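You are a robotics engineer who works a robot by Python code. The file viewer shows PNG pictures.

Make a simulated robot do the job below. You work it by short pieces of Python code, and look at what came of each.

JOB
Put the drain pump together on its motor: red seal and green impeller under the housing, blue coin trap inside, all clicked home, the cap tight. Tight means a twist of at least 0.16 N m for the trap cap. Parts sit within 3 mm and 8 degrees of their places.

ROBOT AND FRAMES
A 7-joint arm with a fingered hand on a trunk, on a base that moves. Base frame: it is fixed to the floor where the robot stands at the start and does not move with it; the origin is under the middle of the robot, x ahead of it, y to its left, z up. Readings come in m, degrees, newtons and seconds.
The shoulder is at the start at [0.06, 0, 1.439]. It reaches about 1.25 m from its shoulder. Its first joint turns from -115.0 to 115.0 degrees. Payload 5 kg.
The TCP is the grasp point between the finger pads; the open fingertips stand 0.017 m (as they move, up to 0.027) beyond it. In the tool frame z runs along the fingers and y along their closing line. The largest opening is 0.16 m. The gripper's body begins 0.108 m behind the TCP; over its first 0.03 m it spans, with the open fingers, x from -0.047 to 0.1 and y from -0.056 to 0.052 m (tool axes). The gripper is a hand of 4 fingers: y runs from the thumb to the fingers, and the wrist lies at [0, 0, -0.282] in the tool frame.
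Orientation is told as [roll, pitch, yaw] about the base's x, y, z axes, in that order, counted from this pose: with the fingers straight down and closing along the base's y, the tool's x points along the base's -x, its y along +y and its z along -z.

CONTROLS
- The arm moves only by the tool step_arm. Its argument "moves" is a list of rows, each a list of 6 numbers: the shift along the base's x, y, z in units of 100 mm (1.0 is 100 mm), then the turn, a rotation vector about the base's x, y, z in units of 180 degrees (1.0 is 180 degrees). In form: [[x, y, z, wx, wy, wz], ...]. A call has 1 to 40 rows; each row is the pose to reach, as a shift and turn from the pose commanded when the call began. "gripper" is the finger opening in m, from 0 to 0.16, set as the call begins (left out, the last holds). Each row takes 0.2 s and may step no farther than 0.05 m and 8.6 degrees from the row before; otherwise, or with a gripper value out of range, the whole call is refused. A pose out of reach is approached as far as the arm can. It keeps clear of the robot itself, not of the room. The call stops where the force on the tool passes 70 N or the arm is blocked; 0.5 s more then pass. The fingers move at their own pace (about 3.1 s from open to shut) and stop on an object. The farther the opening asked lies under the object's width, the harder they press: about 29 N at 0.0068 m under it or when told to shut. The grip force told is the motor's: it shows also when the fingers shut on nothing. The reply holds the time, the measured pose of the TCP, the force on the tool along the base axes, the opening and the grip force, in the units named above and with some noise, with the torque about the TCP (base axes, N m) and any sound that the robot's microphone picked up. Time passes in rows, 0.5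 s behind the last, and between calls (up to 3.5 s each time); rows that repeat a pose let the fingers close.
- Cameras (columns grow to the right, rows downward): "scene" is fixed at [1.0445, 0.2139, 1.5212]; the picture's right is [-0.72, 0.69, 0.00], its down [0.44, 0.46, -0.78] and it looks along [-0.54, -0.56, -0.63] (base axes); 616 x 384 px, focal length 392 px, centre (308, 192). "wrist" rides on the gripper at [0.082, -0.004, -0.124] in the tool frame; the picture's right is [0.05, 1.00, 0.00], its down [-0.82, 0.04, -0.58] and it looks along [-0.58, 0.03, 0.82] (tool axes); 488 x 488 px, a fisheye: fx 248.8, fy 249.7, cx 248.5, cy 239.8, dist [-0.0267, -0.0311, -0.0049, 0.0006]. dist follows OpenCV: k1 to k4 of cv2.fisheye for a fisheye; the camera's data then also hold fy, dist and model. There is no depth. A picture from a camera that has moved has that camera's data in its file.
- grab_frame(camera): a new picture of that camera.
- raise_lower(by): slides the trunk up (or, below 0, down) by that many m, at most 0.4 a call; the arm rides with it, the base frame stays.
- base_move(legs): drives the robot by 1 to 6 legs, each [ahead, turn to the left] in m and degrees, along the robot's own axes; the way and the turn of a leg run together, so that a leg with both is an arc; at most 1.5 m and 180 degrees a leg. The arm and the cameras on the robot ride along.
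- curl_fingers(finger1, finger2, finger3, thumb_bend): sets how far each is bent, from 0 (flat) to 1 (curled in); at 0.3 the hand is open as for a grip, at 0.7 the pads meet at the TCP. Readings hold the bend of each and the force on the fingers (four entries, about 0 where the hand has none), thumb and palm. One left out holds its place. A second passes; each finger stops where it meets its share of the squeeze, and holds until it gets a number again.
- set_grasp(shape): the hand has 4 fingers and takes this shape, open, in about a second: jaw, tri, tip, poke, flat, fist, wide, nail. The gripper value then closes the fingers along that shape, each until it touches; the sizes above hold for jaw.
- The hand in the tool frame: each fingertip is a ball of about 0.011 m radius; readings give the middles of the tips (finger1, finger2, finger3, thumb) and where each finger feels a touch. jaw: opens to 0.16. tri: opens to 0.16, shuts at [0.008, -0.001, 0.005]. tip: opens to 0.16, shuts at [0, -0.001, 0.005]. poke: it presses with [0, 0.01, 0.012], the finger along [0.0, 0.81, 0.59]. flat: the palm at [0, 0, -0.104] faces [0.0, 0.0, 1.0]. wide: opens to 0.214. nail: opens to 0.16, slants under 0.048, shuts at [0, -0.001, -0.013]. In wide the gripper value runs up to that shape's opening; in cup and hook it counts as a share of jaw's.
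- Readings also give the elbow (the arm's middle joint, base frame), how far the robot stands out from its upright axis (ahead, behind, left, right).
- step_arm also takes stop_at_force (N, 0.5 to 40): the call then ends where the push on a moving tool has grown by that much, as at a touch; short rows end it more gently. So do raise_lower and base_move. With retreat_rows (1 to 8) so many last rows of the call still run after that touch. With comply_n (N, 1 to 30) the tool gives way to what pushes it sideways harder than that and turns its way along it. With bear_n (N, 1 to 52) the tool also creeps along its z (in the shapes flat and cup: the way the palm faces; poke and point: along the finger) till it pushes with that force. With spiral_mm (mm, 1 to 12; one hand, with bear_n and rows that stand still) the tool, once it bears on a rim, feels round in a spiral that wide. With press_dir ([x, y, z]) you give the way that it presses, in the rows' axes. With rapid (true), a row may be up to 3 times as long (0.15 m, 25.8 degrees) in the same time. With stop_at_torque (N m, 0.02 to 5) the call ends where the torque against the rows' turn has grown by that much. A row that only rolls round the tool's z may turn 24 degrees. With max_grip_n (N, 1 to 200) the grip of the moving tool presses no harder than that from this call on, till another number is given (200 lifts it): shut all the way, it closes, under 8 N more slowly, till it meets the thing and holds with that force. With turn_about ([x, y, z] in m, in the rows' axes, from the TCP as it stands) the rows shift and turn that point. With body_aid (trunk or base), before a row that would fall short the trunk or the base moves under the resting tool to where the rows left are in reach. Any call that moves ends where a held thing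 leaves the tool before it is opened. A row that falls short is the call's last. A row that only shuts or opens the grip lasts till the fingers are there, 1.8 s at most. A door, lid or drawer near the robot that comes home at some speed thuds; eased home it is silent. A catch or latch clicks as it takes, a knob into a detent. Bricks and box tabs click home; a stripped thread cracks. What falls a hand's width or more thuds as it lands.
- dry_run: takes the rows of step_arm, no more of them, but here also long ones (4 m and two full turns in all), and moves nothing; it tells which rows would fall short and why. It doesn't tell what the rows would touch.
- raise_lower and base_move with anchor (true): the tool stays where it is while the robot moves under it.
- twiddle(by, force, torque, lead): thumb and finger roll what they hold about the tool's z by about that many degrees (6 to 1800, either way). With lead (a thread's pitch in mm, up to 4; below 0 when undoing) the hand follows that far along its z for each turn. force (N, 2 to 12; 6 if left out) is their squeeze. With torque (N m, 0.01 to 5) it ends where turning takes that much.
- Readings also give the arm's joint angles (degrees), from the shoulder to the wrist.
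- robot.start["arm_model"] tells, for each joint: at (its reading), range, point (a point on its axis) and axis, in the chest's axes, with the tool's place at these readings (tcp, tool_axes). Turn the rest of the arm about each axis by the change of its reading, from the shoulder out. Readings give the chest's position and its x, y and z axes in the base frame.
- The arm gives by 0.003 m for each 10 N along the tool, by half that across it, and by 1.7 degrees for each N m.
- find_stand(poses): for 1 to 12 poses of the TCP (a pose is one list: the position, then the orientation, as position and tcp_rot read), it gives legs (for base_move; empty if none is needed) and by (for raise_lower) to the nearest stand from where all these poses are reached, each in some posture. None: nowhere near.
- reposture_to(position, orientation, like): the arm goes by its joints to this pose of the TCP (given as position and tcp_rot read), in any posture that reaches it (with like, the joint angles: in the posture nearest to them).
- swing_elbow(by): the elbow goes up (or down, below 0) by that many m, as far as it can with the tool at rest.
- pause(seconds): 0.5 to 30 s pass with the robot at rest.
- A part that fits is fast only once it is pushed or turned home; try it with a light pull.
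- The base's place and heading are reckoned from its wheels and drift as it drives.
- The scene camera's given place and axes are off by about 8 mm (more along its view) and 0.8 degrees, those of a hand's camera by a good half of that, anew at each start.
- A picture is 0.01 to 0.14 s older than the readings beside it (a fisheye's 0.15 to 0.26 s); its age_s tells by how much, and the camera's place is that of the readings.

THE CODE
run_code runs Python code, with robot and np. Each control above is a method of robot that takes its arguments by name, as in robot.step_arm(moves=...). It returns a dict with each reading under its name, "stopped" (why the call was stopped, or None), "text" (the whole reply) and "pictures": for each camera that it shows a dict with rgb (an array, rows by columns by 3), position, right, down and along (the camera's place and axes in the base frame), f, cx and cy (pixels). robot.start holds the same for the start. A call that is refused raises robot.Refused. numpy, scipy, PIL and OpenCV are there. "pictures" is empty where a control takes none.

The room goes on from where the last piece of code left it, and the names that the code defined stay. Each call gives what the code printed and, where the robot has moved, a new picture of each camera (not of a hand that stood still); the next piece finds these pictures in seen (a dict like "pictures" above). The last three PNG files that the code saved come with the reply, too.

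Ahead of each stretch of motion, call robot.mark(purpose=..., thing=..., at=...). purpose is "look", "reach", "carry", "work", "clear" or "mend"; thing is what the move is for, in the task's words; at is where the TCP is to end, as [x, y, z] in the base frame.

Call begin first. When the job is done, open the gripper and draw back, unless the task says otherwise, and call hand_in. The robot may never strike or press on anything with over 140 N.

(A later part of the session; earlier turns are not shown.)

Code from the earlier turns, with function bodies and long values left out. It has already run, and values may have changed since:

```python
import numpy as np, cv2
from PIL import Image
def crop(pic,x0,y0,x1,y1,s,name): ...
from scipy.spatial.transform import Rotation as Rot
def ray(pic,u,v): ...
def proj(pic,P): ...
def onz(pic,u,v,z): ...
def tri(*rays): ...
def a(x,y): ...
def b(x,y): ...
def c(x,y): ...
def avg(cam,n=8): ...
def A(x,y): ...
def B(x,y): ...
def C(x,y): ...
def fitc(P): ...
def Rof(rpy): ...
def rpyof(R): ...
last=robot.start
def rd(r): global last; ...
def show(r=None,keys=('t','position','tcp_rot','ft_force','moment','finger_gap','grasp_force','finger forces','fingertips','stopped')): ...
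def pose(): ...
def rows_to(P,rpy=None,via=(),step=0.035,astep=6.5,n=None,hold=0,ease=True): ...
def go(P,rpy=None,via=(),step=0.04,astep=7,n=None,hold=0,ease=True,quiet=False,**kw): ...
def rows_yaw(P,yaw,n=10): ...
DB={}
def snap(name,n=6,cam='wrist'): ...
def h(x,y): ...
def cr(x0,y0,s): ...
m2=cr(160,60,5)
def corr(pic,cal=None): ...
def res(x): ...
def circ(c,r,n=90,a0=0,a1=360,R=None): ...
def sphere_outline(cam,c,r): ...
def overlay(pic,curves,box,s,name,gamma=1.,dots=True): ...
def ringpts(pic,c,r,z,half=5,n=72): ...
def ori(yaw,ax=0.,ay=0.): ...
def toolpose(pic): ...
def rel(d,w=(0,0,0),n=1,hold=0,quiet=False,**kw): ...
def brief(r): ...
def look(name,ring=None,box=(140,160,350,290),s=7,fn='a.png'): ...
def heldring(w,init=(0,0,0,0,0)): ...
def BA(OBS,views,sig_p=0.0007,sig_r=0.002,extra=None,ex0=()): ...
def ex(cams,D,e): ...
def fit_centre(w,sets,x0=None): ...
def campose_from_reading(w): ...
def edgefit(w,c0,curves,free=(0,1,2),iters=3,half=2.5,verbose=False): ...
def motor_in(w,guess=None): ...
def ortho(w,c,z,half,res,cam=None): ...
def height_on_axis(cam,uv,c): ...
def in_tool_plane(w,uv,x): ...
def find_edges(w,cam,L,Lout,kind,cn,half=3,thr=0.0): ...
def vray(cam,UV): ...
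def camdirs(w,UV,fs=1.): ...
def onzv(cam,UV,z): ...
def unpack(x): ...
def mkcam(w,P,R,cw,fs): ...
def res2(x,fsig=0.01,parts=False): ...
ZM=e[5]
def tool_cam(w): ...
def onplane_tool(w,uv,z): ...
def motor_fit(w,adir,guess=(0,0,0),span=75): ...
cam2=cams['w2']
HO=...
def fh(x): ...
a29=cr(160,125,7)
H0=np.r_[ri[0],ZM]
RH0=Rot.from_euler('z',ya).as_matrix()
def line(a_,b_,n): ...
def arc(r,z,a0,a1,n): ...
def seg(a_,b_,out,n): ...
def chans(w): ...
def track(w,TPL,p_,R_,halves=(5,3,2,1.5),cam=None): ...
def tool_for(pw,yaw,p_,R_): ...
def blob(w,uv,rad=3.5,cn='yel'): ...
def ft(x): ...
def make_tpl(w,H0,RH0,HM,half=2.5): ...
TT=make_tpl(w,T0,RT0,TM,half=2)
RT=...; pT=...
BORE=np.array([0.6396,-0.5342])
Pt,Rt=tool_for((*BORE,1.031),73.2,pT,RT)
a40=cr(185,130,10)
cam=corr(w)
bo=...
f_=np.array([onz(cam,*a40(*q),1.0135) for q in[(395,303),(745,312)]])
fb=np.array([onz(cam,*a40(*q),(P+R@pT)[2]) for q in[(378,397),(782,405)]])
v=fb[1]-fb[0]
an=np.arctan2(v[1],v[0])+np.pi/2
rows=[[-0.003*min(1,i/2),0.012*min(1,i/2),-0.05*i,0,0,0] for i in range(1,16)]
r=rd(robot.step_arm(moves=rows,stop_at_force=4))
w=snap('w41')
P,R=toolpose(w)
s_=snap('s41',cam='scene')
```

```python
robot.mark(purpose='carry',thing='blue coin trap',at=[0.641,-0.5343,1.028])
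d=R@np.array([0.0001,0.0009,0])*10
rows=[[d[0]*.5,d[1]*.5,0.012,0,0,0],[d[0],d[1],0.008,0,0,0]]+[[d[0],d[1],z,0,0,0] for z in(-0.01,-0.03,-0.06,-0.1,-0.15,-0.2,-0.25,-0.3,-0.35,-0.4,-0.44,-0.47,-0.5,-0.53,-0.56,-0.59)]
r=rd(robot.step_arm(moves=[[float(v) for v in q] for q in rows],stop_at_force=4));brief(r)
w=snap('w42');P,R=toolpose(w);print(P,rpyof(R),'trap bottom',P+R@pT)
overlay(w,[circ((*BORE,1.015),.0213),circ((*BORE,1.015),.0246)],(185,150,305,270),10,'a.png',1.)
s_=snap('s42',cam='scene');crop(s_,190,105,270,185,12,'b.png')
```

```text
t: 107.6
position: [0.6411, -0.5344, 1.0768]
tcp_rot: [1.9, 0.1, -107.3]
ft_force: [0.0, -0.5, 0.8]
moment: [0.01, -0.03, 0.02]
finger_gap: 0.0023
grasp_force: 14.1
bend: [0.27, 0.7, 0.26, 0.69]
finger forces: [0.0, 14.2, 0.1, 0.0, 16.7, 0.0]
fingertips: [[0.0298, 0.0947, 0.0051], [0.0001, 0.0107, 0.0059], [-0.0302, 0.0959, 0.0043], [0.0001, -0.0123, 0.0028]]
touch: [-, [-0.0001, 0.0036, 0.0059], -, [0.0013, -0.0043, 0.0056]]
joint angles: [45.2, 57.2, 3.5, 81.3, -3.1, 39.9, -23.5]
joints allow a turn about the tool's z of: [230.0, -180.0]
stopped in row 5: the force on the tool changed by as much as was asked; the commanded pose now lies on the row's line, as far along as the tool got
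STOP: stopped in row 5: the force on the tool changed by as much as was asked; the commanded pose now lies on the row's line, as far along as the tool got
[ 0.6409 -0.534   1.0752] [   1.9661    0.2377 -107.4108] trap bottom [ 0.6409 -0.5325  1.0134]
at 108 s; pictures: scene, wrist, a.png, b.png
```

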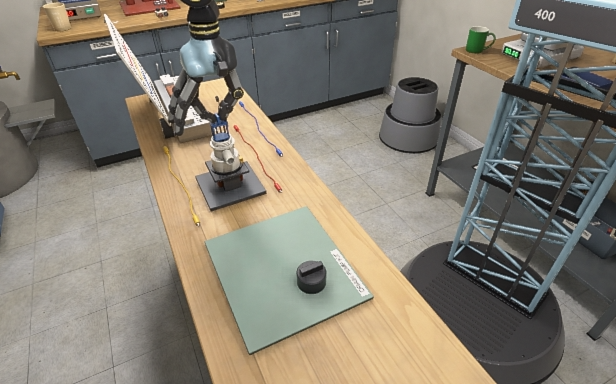

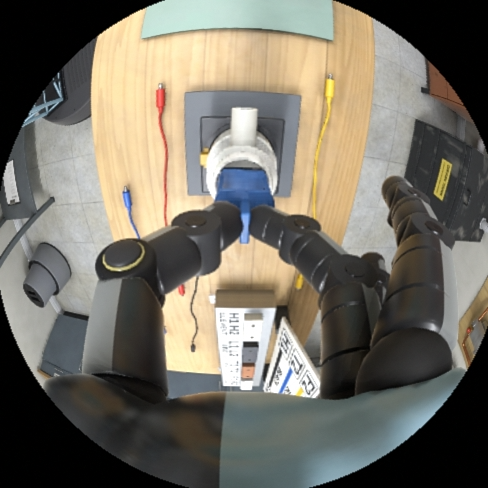

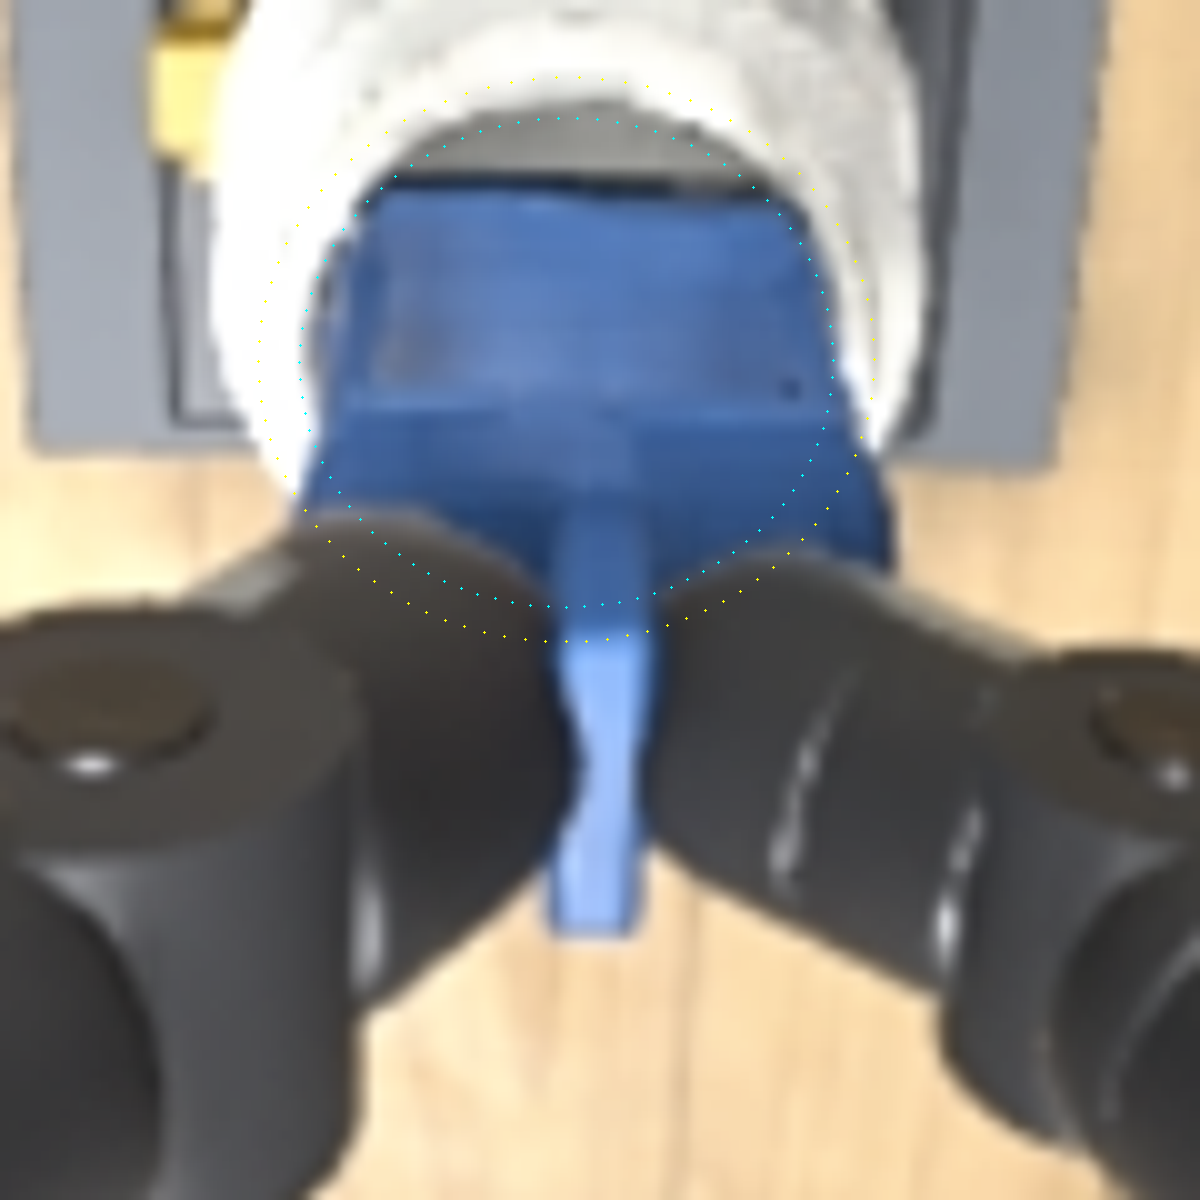

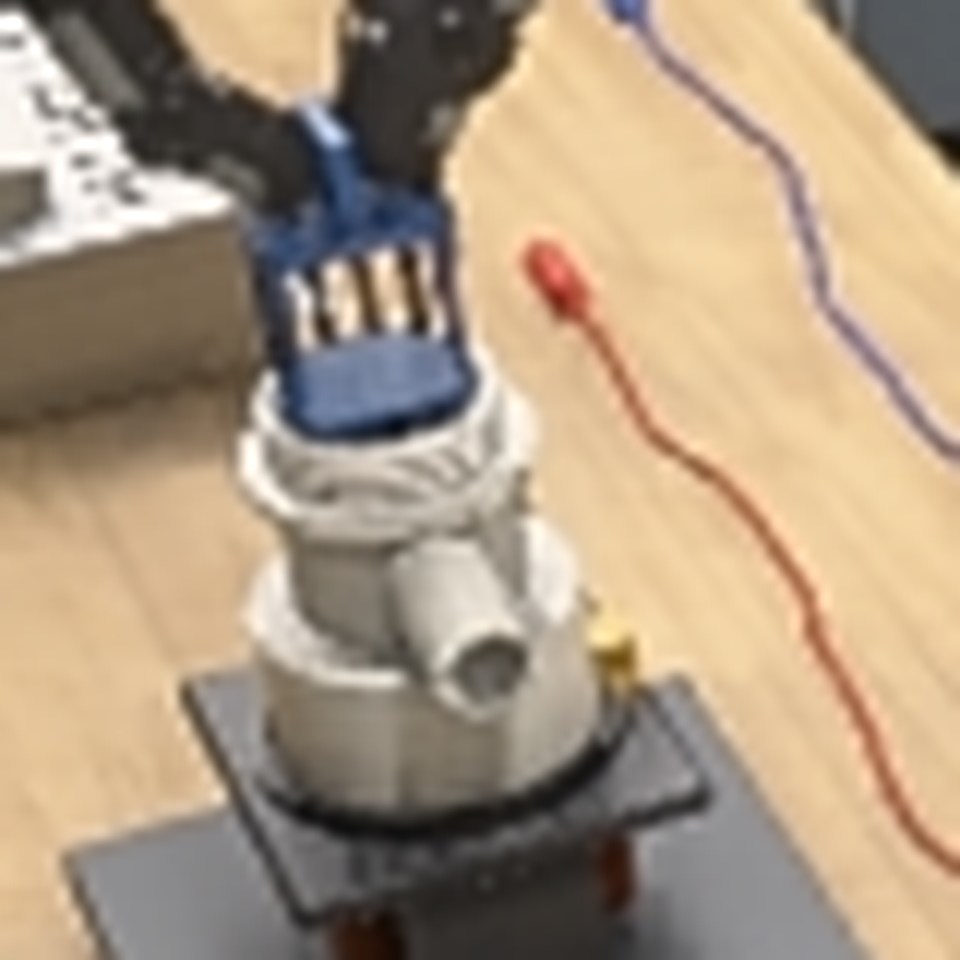

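```python
import matplotlib;matplotlib.use('Agg');import matplotlib.pyplot as plt
fig,ax=plt.subplots(3,1,figsize=(12,12))
for k in('w38','w39','w40','w41','w42'):
    im=DB[k]['rgb'].astype(float)[:,238:249].mean(1);ys=np.arange(150,200)
    ax[0].plot(ys,im[ys].mean(1),'.-',label=k);ax[1].plot(ys,im[ys,2]-im[ys,0],'.-',label=k)
    im=DB[k]['rgb'].astype(float)[:,243:247].mean(1);ys=np.arange(205,250);ax[2].plot(ys,im[ys,2]-im[ys,0],'.-',label=k)
for a_ in ax:a_.legend();a_.grid()
plt.savefig('a.png',dpi=90);plt.close()
ims=[Image.fromarray(DB[k]['rgb']).crop((208,152,278,202)).resize((1120,800),Image.NEAREST) for k in('w41','w42')]
ims[0].save('b.png');ims[1].save('c.png')
```

```text
Traceback (most recent call last):
  File "code73", line 2, in <module>
    import matplotlib;matplotlib.use('Agg');import matplotlib.pyplot as plt
    ^^^^^^^^^^^^^^^^^
ModuleNotFoundError: No module named 'matplotlib'
at 108 s; pictures: none, as the robot has not moved
```

```python
for k in('w38','w39','w40','w41','w42'):
    im=DB[k]['rgb'].astype(float)[:,238:249].mean(1)
    print(k,'g',np.round(im[157:174].mean(1)).astype(int),'\n    b-r',np.round(im[157:174,2]-im[157:174,0]).astype(int))
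    print('    lid',np.round(im[185:195].mean(1)).astype(int))
    im=DB[k]['rgb'].astype(float)[:,243:247].mean(1);print('    tab',np.round(im[210:217].mean(1)).astype(int),np.round(im[239:247,2]-im[239:247,0]).astype(int))
ims=[Image.fromarray(DB[k]['rgb']).crop((208,152,278,202)).resize((1120,800),Image.NEAREST) for k in('w41','w42')]
ims[0].save('b.png');ims[1].save('c.png')
```

```text
w38 g [159 157 156 153 151 148 145 141 136 133 134 124  98  73 117 134 134] 
    b-r [15 14 14 14 14 13 13 12 11 11 13 19 34 54 73 83 87]
    lid [127 128 127 107  99 108 122 128 128 127]
    tab [ 85  93 117 160 184 193 192] [74 73 64 48 30 19 14 13]
w39 g [156 155 153 150 148 145 141 136 128 124 125 123 105  63  93 117 125] 
    b-r [14 14 14 14 13 13 13 12 11 11 11 13 22 41 63 78 83]
    lid [122 123 122 115 101  89  94 100 102  99]
    tab [ 83  87  99 121 147 166 173] [63 63 62 56 43 26 16 13]
w40 g [165 167 148 101  56  46  45  41  34  32  39  59  94 132 128 131 135] 
    b-r [-4 -4 -4 -1  1  2  2  2  1  1  6 20 49 78 94 99 99]
    lid [135 137 138 134 126 118 114 116 117 114]
    tab [105 108 122 153 173 187 197] [ 86  85  80  60  16 -34 -64 -71]
w41 g [250 242 220 184 144 140 143 146 148 150 121  80  61  94 117 128 131] 
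    b-r [-5 -5 -4 -3 -3 -3 -3 -4 -4 -3  1 14 35 62 83 95 98]
    lid [134 136 137 134 127 120 116 117 117 114]
    tab [106 109 119 141 164 180 190] [ 95  96  92  72  26 -29 -64 -75]
w42 g [242 230 205 161 145 144 145 146 151 150  87  53  77 116 126 129 131] 
    b-r [ -4  -3  -3  -3  -3  -4  -4  -4  -3  -1   7  26  53  79  95 101 102]
    lid [135 137 138 135 129 122 119 118 117 114]
    tab [107 110 120 144 170 188 197] [ 90  91  88  69  23 -30 -64 -75]
at 108 s; pictures: b.png, c.png
```

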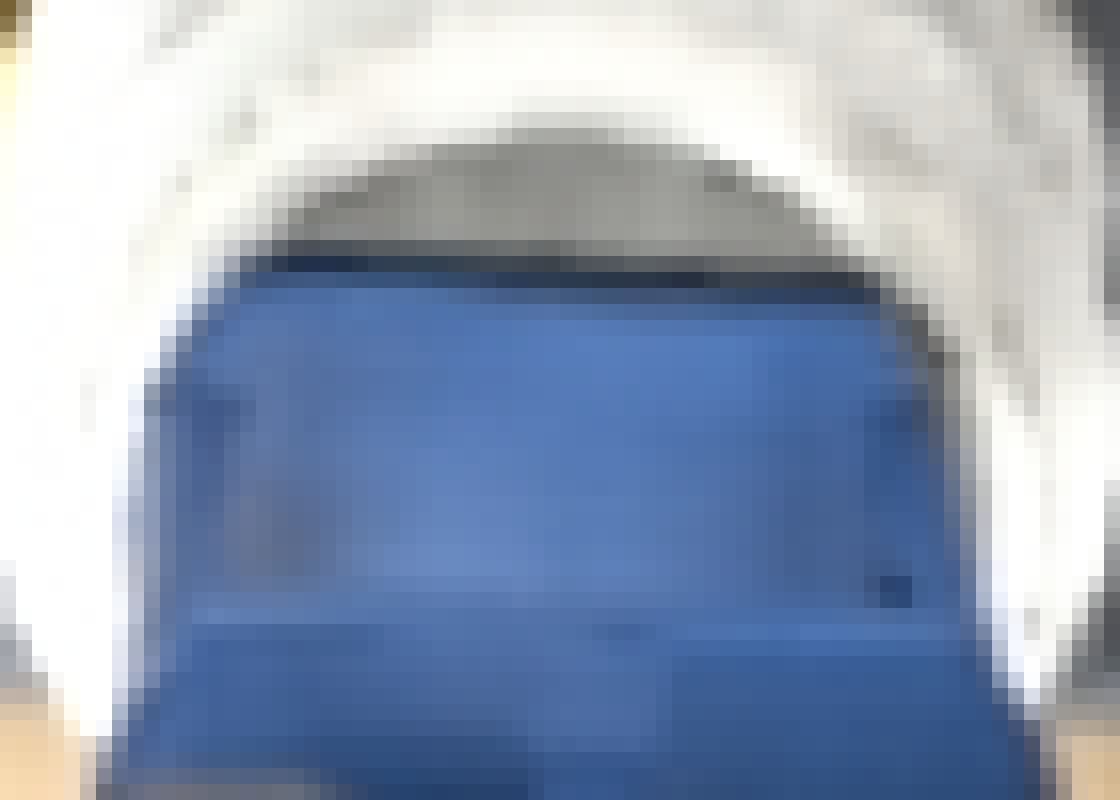

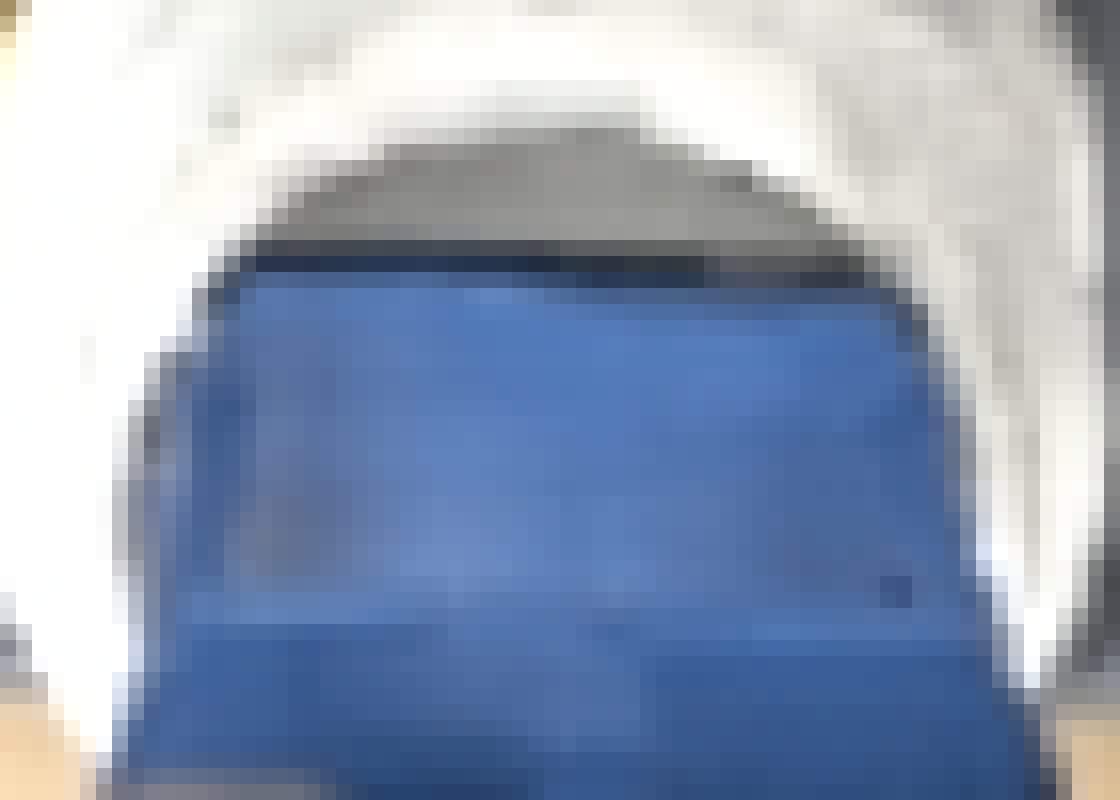

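```python
robot.mark(purpose='mend',thing='blue coin trap',at=[0.6408,-0.5335,1.028])
d=R@np.array([0.0008,-0.0005,0])*10
rows=[[d[0]*.5,d[1]*.5,0.012,0,0,0],[d[0],d[1],0.008,0,0,0]]+[[d[0],d[1],z,0,0,0] for z in(-0.01,-0.03,-0.06,-0.1,-0.15,-0.2,-0.25,-0.3,-0.35,-0.4,-0.44,-0.47,-0.5,-0.53,-0.56,-0.59)]
r=rd(robot.step_arm(moves=[[float(v) for v in q] for q in rows],stop_at_force=4));brief(r)
w=snap('w43');P,R=toolpose(w);print(P,rpyof(R),'trap bottom',P+R@pT)
overlay(w,[circ((*BORE,1.015),.0213),circ((*BORE,1.015),.0246)],(185,150,305,270),10,'a.png',1.)
s_=snap('s43',cam='scene');crop(s_,190,105,270,185,12,'b.png')
```

```text
t: 109.1
position: [0.6407, -0.5343, 1.0767]
tcp_rot: [1.9, 0.1, -107.3]
ft_force: [-0.7, 0.0, 2.4]
moment: [0.04, 0.04, -0.02]
finger_gap: 0.0003
grasp_force: 13.6
bend: [0.27, 0.7, 0.27, 0.7]
finger forces: [0.1, 13.3, 0.0, 0.0, 18.1, 0.0]
fingertips: [[0.0298, 0.0947, 0.0051], [0.0001, 0.0107, 0.0059], [-0.0303, 0.0947, 0.0051], [0.0007, -0.0127, 0.0048]]
touch: [-, [-0.0001, 0.0026, 0.0065], -, [0.0016, -0.0059, 0.0073]]
joint angles: [45.2, 57.1, 3.5, 81.4, -3.1, 39.9, -23.5]
joints allow a turn about the tool's z of: [230.0, -180.0]
stopped in row 5: the force on the tool changed by as much as was asked; the commanded pose now lies on the row's line, as far along as the tool got
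STOP: stopped in row 5: the force on the tool changed by as much as was asked; the commanded pose now lies on the row's line, as far along as the tool got
[ 0.6403 -0.5342  1.0762] [   1.924     0.2822 -107.4845] trap bottom [ 0.6404 -0.5326  1.0144]
at 109 s; pictures: scene, wrist, a.png, b.png
```

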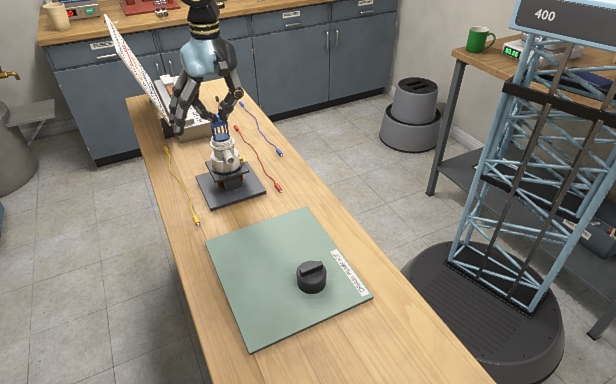

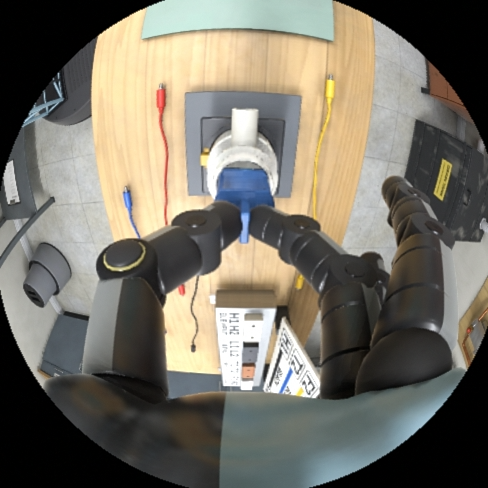

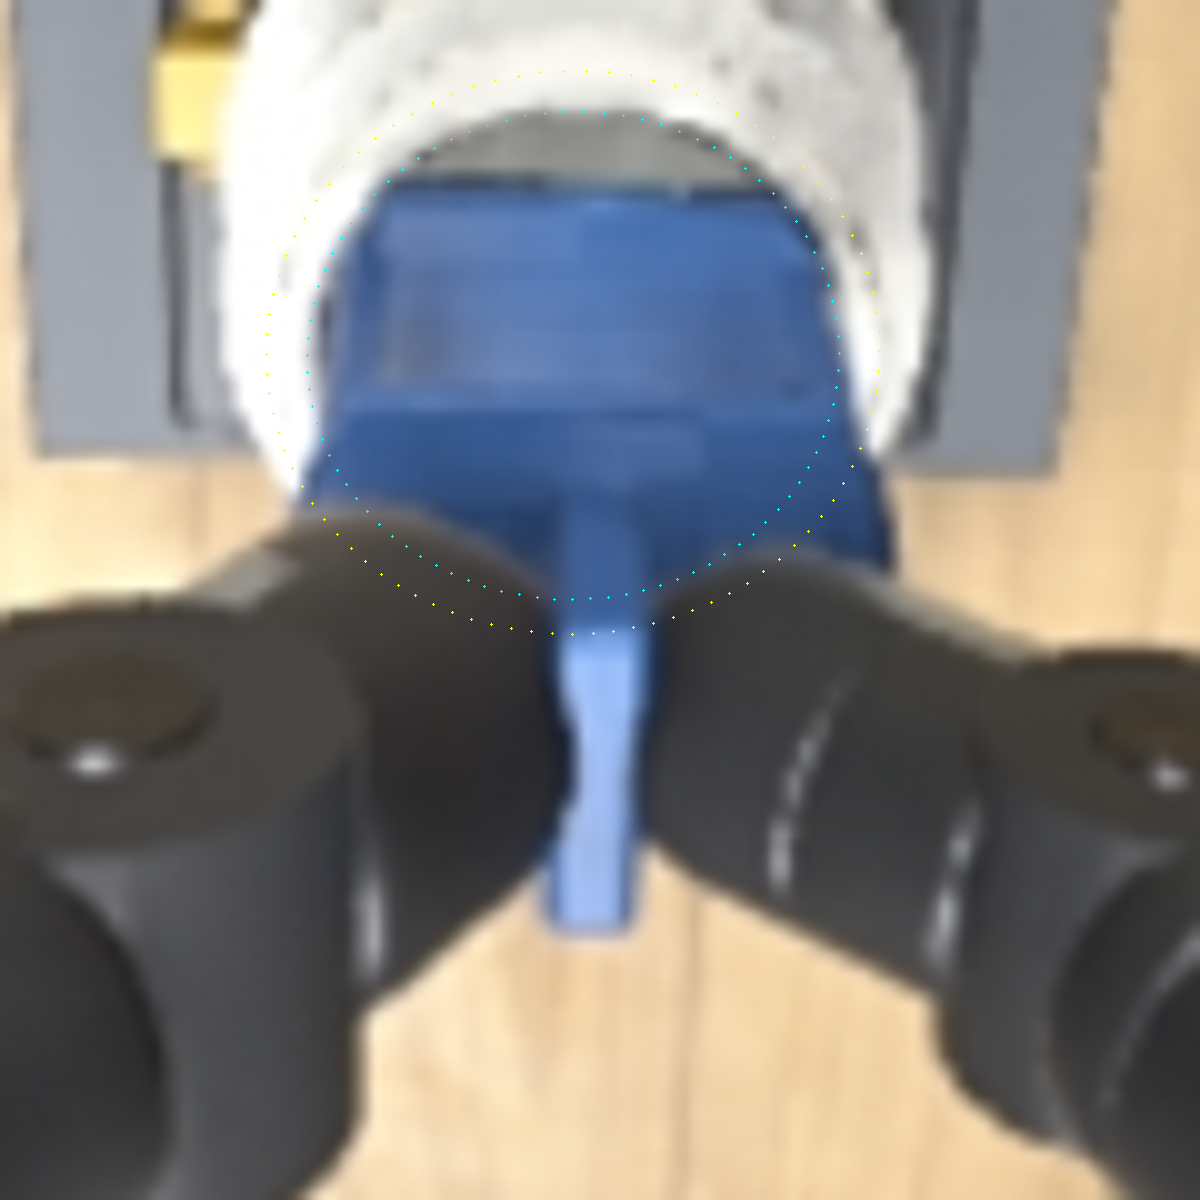

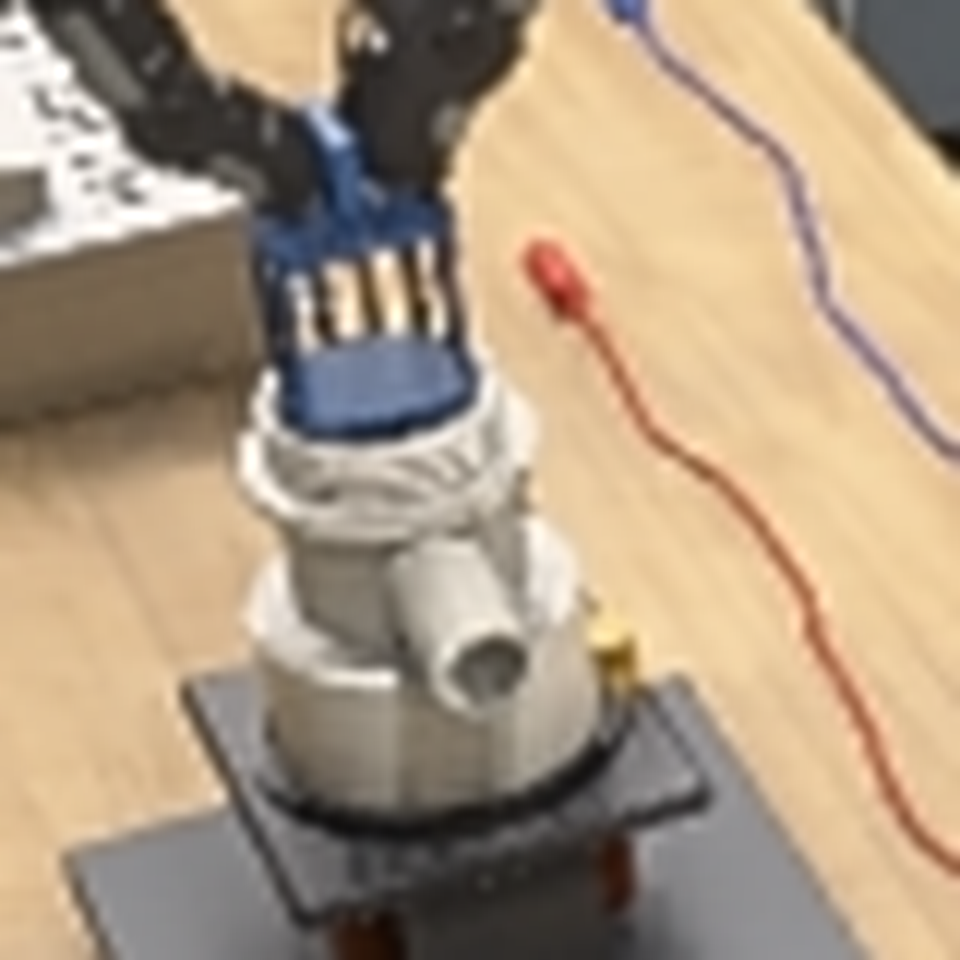

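```python
w=DB['w29'];cam=corr(w)
for z in(.082,.084,.086):
    print('w29',z,(np.array([onz(cam,*a29(*q),ZM+z) for q in[(757,515),(752,640),(746,775)]])-H0)@RH0)
print('floor edge of the flat',(np.array([onz(cam,*a29(*q),ZM+.036) for q in[(716,505),(712,580)]])-H0)@RH0)
w=DB['w2'];ci2=fitc([onz(cam2,*uv,ZM+.086) for uv in HO['rim_i']['w2']])
u2=np.array([np.cos(np.radians(108.2)),np.sin(np.radians(108.2))])
for z in(.082,.084,.086):print('w2',z,[(onz(cam2,*m2(*q),ZM+z)[:2]-ci2[0])@u2 for q in[(190,472),(350,470)]],ci2[1])
w=DB['w40'];cam=corr(w);u3=np.array([np.cos(np.radians(73.2)),np.sin(np.radians(73.2))])
for z in(1.011,1.013,1.015):print('w40',z,[(onz(cam,*a40(*q),z)[:2]-bo[0])@u3 for q in[(395,303),(745,312)]])
for k in('w43',):
    im=DB[k]['rgb'].astype(float)[:,238:249].mean(1)
    print(k,'g',np.round(im[157:174].mean(1)).astype(int),'\n    b-r',np.round(im[157:174,2]-im[157:174,0]).astype(int))
Image.fromarray(DB['w43']['rgb']).crop((208,152,278,202)).resize((1120,800),Image.NEAREST).save('a.png')
crop(DB['w29'],200,180,290,262,13,'b.png')
for k in('s40','s41','s43'):pass
Image.fromarray(np.hstack([DB[k]['rgb'][118:158,205:242] for k in('s40','s41','s43')])).resize((111*12,40*12),Image.LANCZOS).save('c.png')
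```

```text
w29 0.082 [[ 0.0154 -0.0134  0.082 ]
 [ 0.0035 -0.014   0.082 ]
 [-0.0104 -0.0146  0.082 ]]
w29 0.084 [[ 0.0163 -0.0132  0.084 ]
 [ 0.0047 -0.0137  0.084 ]
 [-0.009  -0.0144  0.084 ]]
w29 0.086 [[ 0.0173 -0.013   0.086 ]
 [ 0.0058 -0.0135  0.086 ]
 [-0.0077 -0.0141  0.086 ]]
floor edge of the flat [[-0.0056 -0.0138  0.036 ]
 [-0.0151 -0.014   0.036 ]]
w2 0.082 [np.float64(0.013542208922938696), np.float64(0.014459716560879013)] 0.02068276571559059
w2 0.084 [np.float64(0.013009512838347023), np.float64(0.013918426212486562)] 0.02068276571559059
w2 0.086 [np.float64(0.012476816753755298), np.float64(0.01337713586409411)] 0.02068276571559059
w40 1.011 [np.float64(0.012719962390383394), np.float64(0.01268638430641604)]
w40 1.013 [np.float64(0.013320933529303778), np.float64(0.013287682556346703)]
w40 1.015 [np.float64(0.0139219046682243), np.float64(0.013888980806277334)]
w43 g [245 240 231 210 156 140 141 144 146 147 133 116 111 126 130 129 129] 
    b-r [ -8  -6  -5  -3  -3  -3  -4  -4  -4  -1  11  36  68  90 100 100  99]
at 109 s; pictures: a.png, b.png, c.png
```

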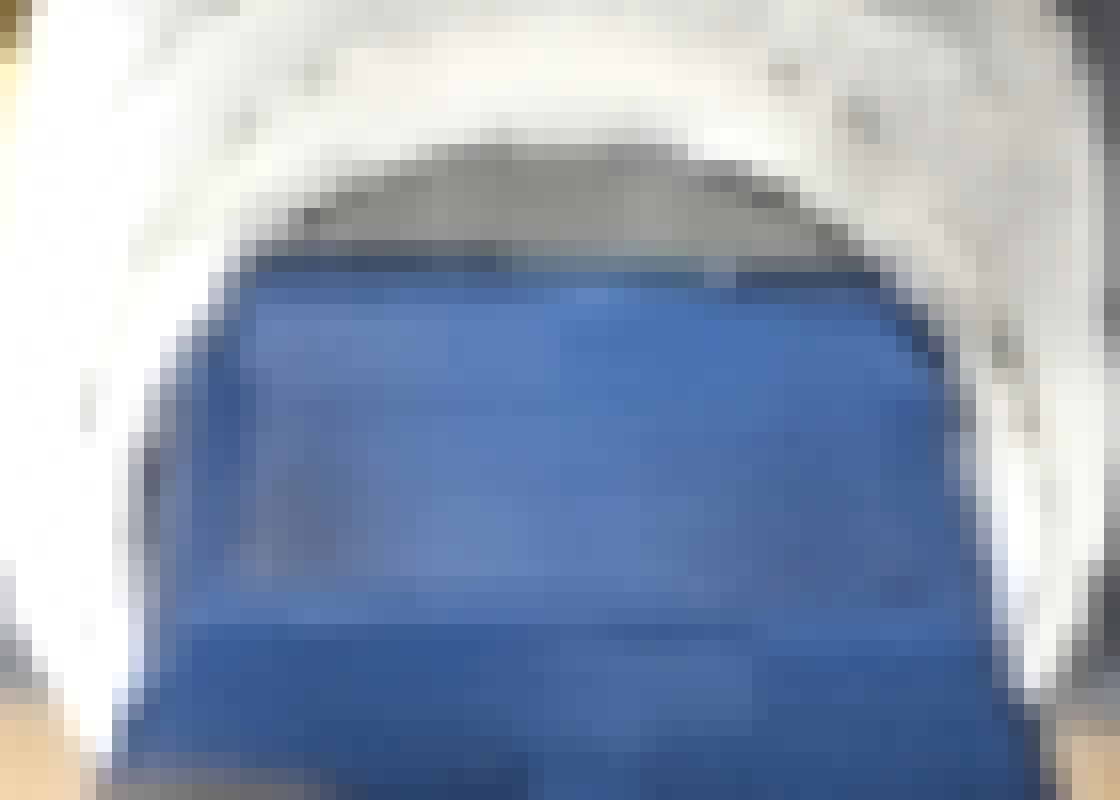

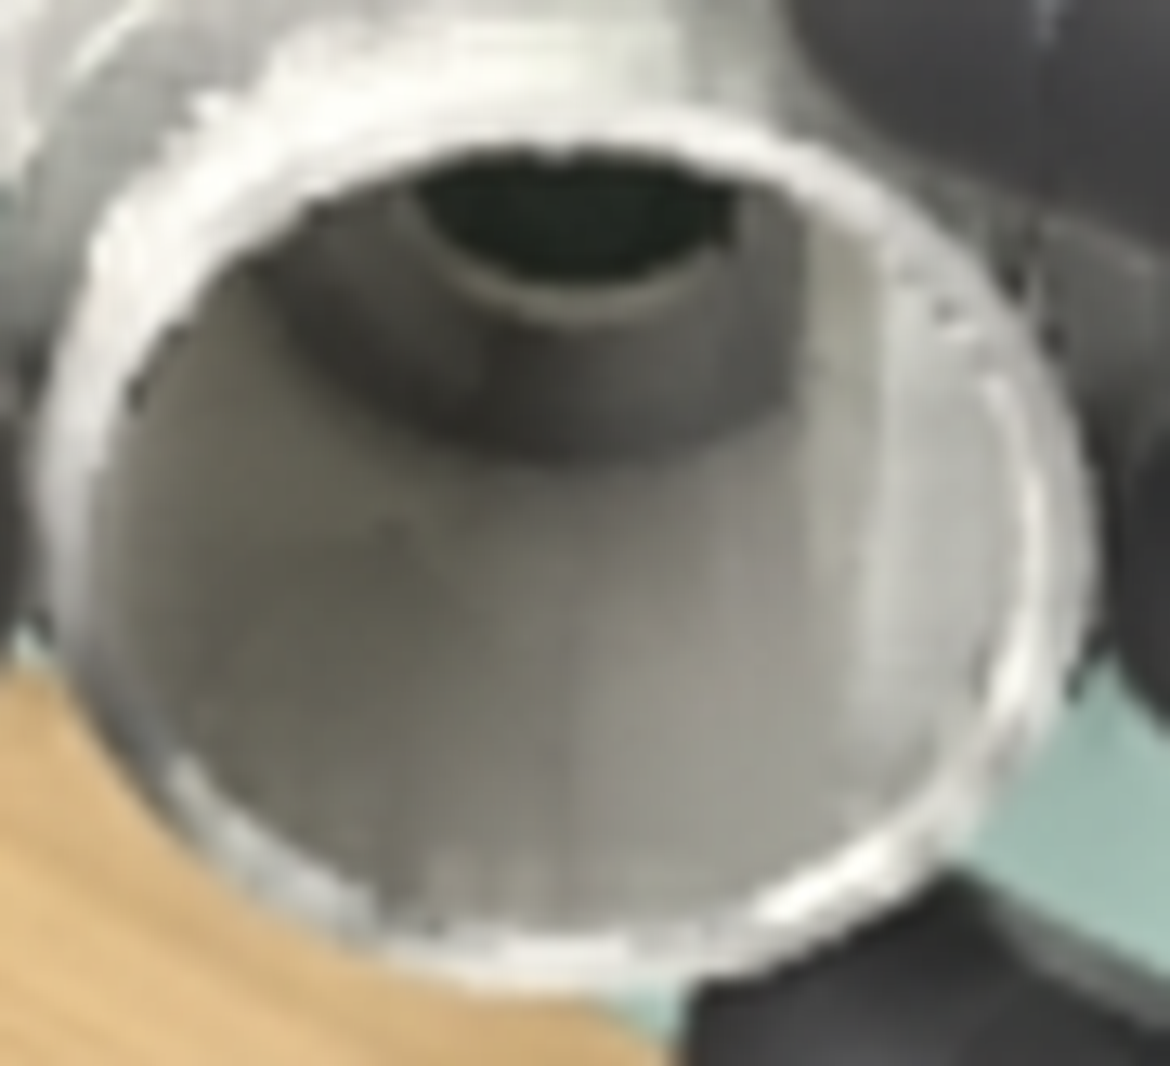

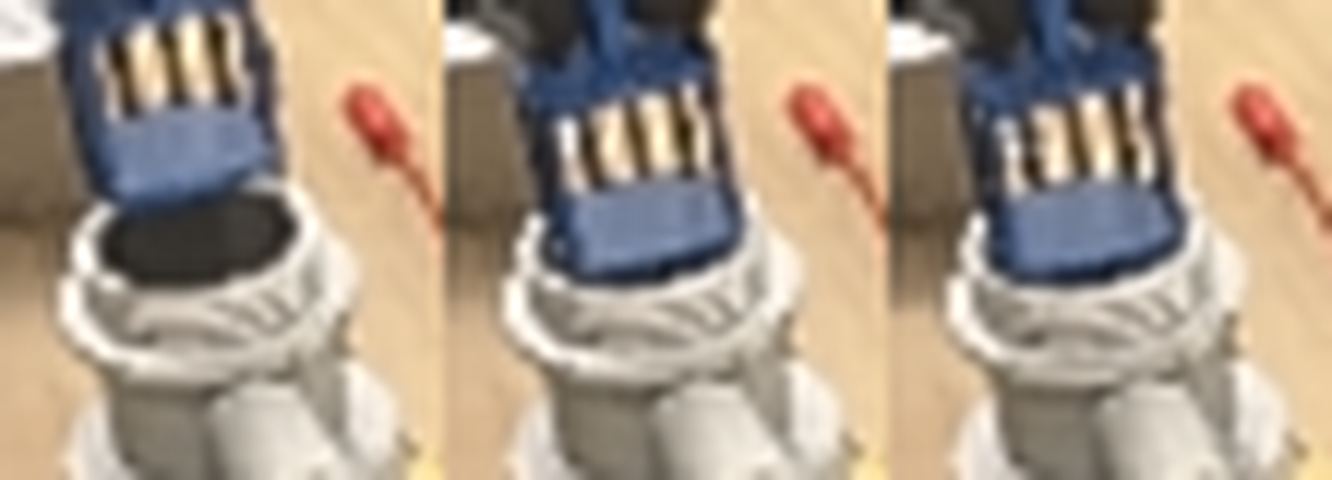

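```python
w=DB['w43'];P,R=toolpose(w)
d=R@np.array([-0.0021,-0.0003,0])*10
rows=[[d[0]*.3,d[1]*.3,0.013,0,0,0],[d[0]*.8,d[1]*.8,0.014,0,0,0],[d[0],d[1],0.008,0,0,0]]+[[d[0],d[1],z,0,0,0] for z in(-0.01,-0.03,-0.06,-0.1,-0.15,-0.2,-0.25,-0.3,-0.35,-0.4,-0.44,-0.47,-0.5,-0.53,-0.56,-0.59)]
r=rd(robot.step_arm(moves=[[float(v) for v in q] for q in rows],stop_at_force=5));brief(r)
w=snap('w44');P,R=toolpose(w);print(P,rpyof(R),'trap bottom',P+R@pT)
overlay(w,[circ((*BORE,1.015),.0213),circ((*BORE,1.015),.0246)],(185,150,305,270),10,'a.png',1.)
s_=snap('s44',cam='scene');crop(s_,190,105,270,185,12,'b.png')
```

```text
t: 113.0
position: [0.64, -0.5347, 1.0291]
tcp_rot: [1.9, 0.1, -107.3]
ft_force: [0.7, 0.4, 2.1]
moment: [-0.02, 0.0, 0.01]
finger_gap: 0.0003
grasp_force: 14.0
bend: [0.27, 0.7, 0.27, 0.7]
finger forces: [0.0, 13.5, 0.1, 0.1, 15.8, 0.0]
fingertips: [[0.0298, 0.0947, 0.0051], [0.0001, 0.0107, 0.0059], [-0.0303, 0.095, 0.0046], [-0.0007, -0.0114, 0.0041]]
touch: [-, [0.0006, 0.0035, 0.0063], -, [0.0, -0.0042, 0.0058]]
joint angles: [45.1, 61.1, 3.2, 80.1, -3.2, 37.3, -23.6]
joints allow a turn about the tool's z of: [240.0, -180.0]
stopped in row 17: the force on the tool changed by as much as was asked; the commanded pose now lies on the row's line, as far along as the tool got
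STOP: stopped in row 17: the force on the tool changed by as much as was asked; the commanded pose now lies on the row's line, as far along as the tool got
[ 0.6409 -0.5345  1.0299] [   1.9511    0.1904 -107.4411] trap bottom [ 0.6409 -0.533   0.9681]
at 113 s; pictures: scene, wrist, a.png, b.png
```

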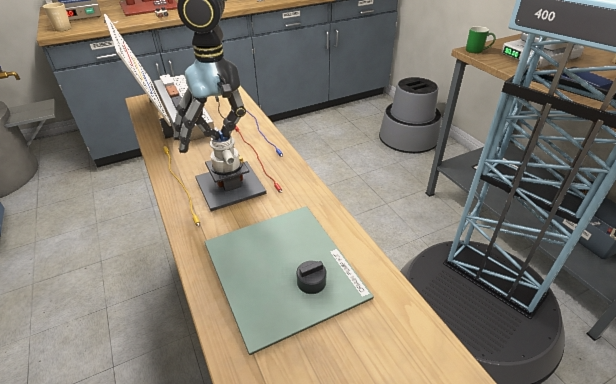

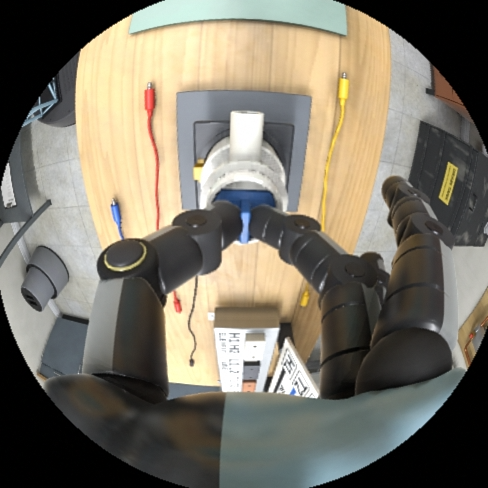

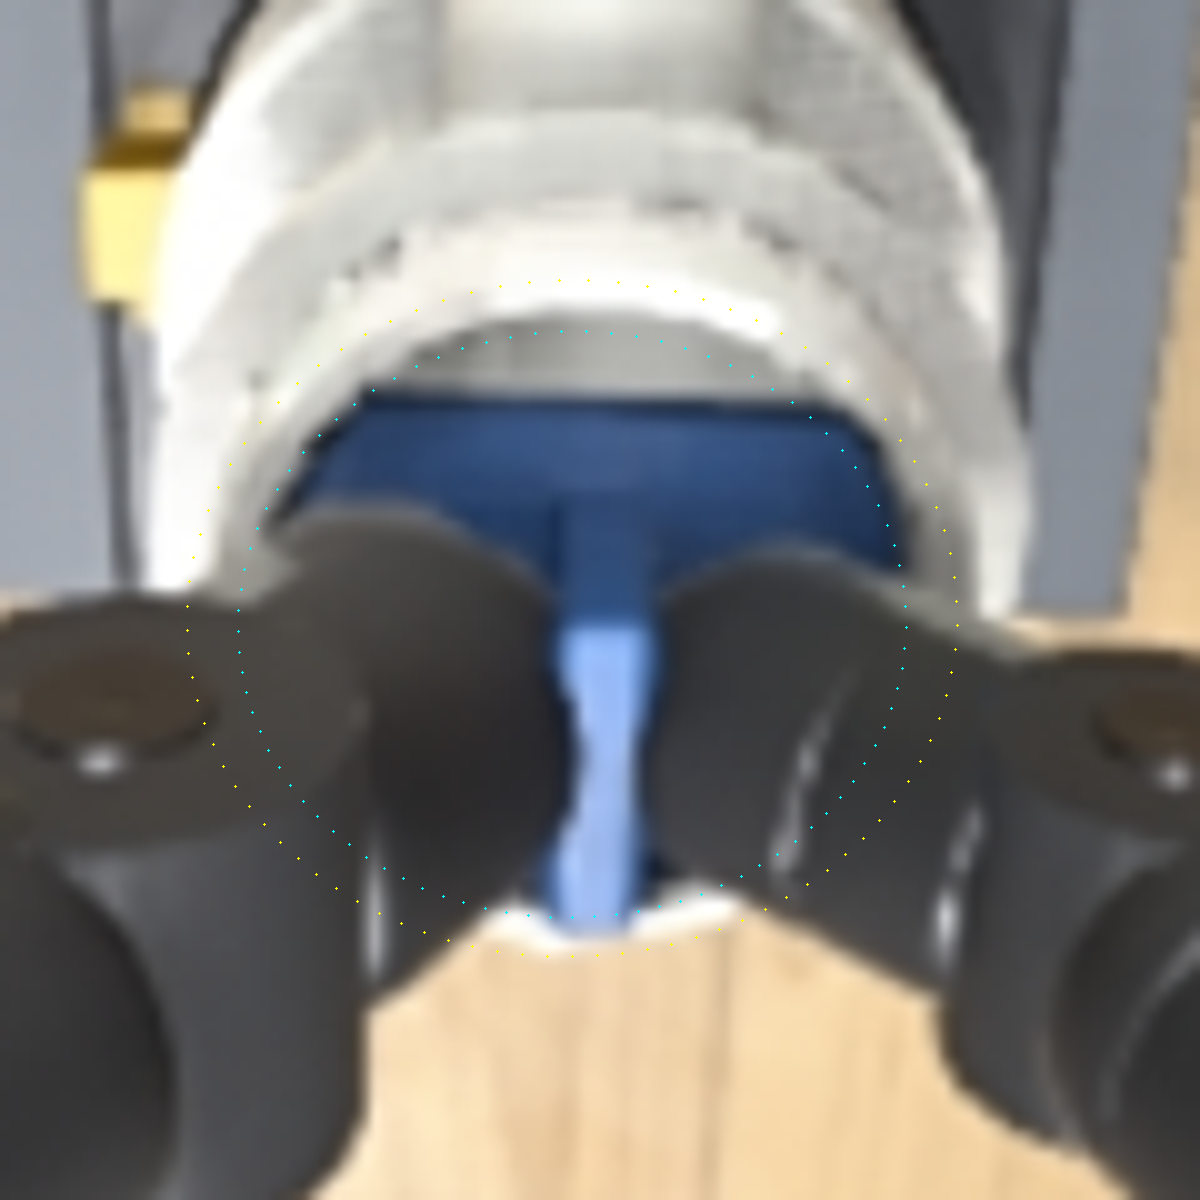

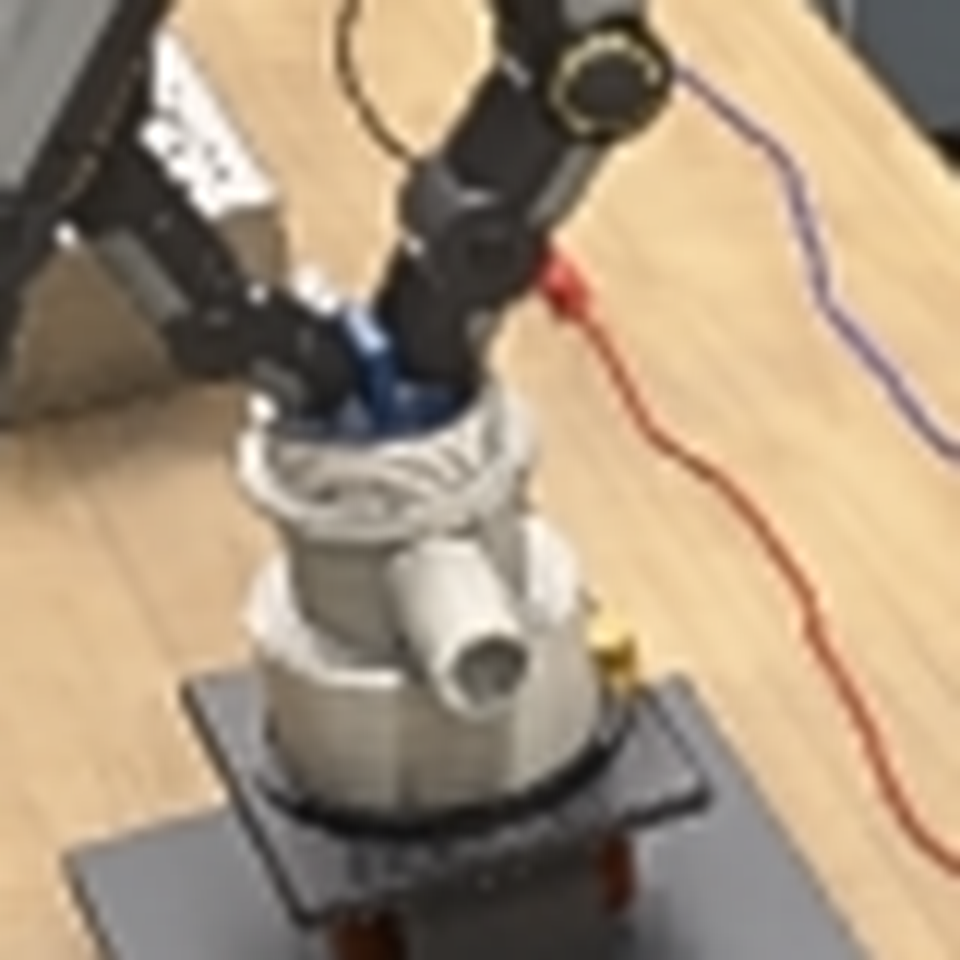

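```python
robot.mark(purpose='work',thing='blue coin trap',at=[0.640,-0.5347,1.026])
rel((0,0,0),n=1,hold=6,bear_n=14,press_dir=[0,0,-1],max_grip_n=20)
w=snap('w45');P,R=toolpose(w);print(P,rpyof(R),'trap bottom',P+R@pT)
overlay(w,[circ((*BORE,1.015),.0213),circ((*BORE,1.015),.0246)],(185,150,305,270),10,'a.png',1.)
```

```text
t: 114.5
position: [0.6395, -0.5358, 1.0281]
tcp_rot: [1.8, 0.0, -107.4]
ft_force: [-1.3, 1.5, 12.7]
mean force: [-1.17, 1.28, 10.82]
moment: [0.03, 0.07, 0.01]
finger_gap: 0.0026
grasp_force: 20.3
bend: [0.27, 0.7, 0.27, 0.69]
finger forces: [0.0, 20.5, 0.1, 0.0, 29.1, 0.0]
fingertips: [[0.0298, 0.0947, 0.0051], [0.0, 0.0103, 0.005], [-0.0303, 0.095, 0.0046], [0.0002, -0.0122, 0.003]]
touch: [-, [-0.0009, 0.0024, 0.0071], -, [-0.0001, -0.0065, 0.0086]]
joint angles: [45.0, 61.4, 3.1, 79.8, -3.2, 37.4, -23.6]
joints allow a turn about the tool's z of: [240.0, -180.0]
[ 0.6405 -0.5351  1.0292] [   1.7778    0.0986 -107.469 ] trap bottom [ 0.6403 -0.5336  0.9674]
at 115 s; pictures: scene, wrist, a.png
```

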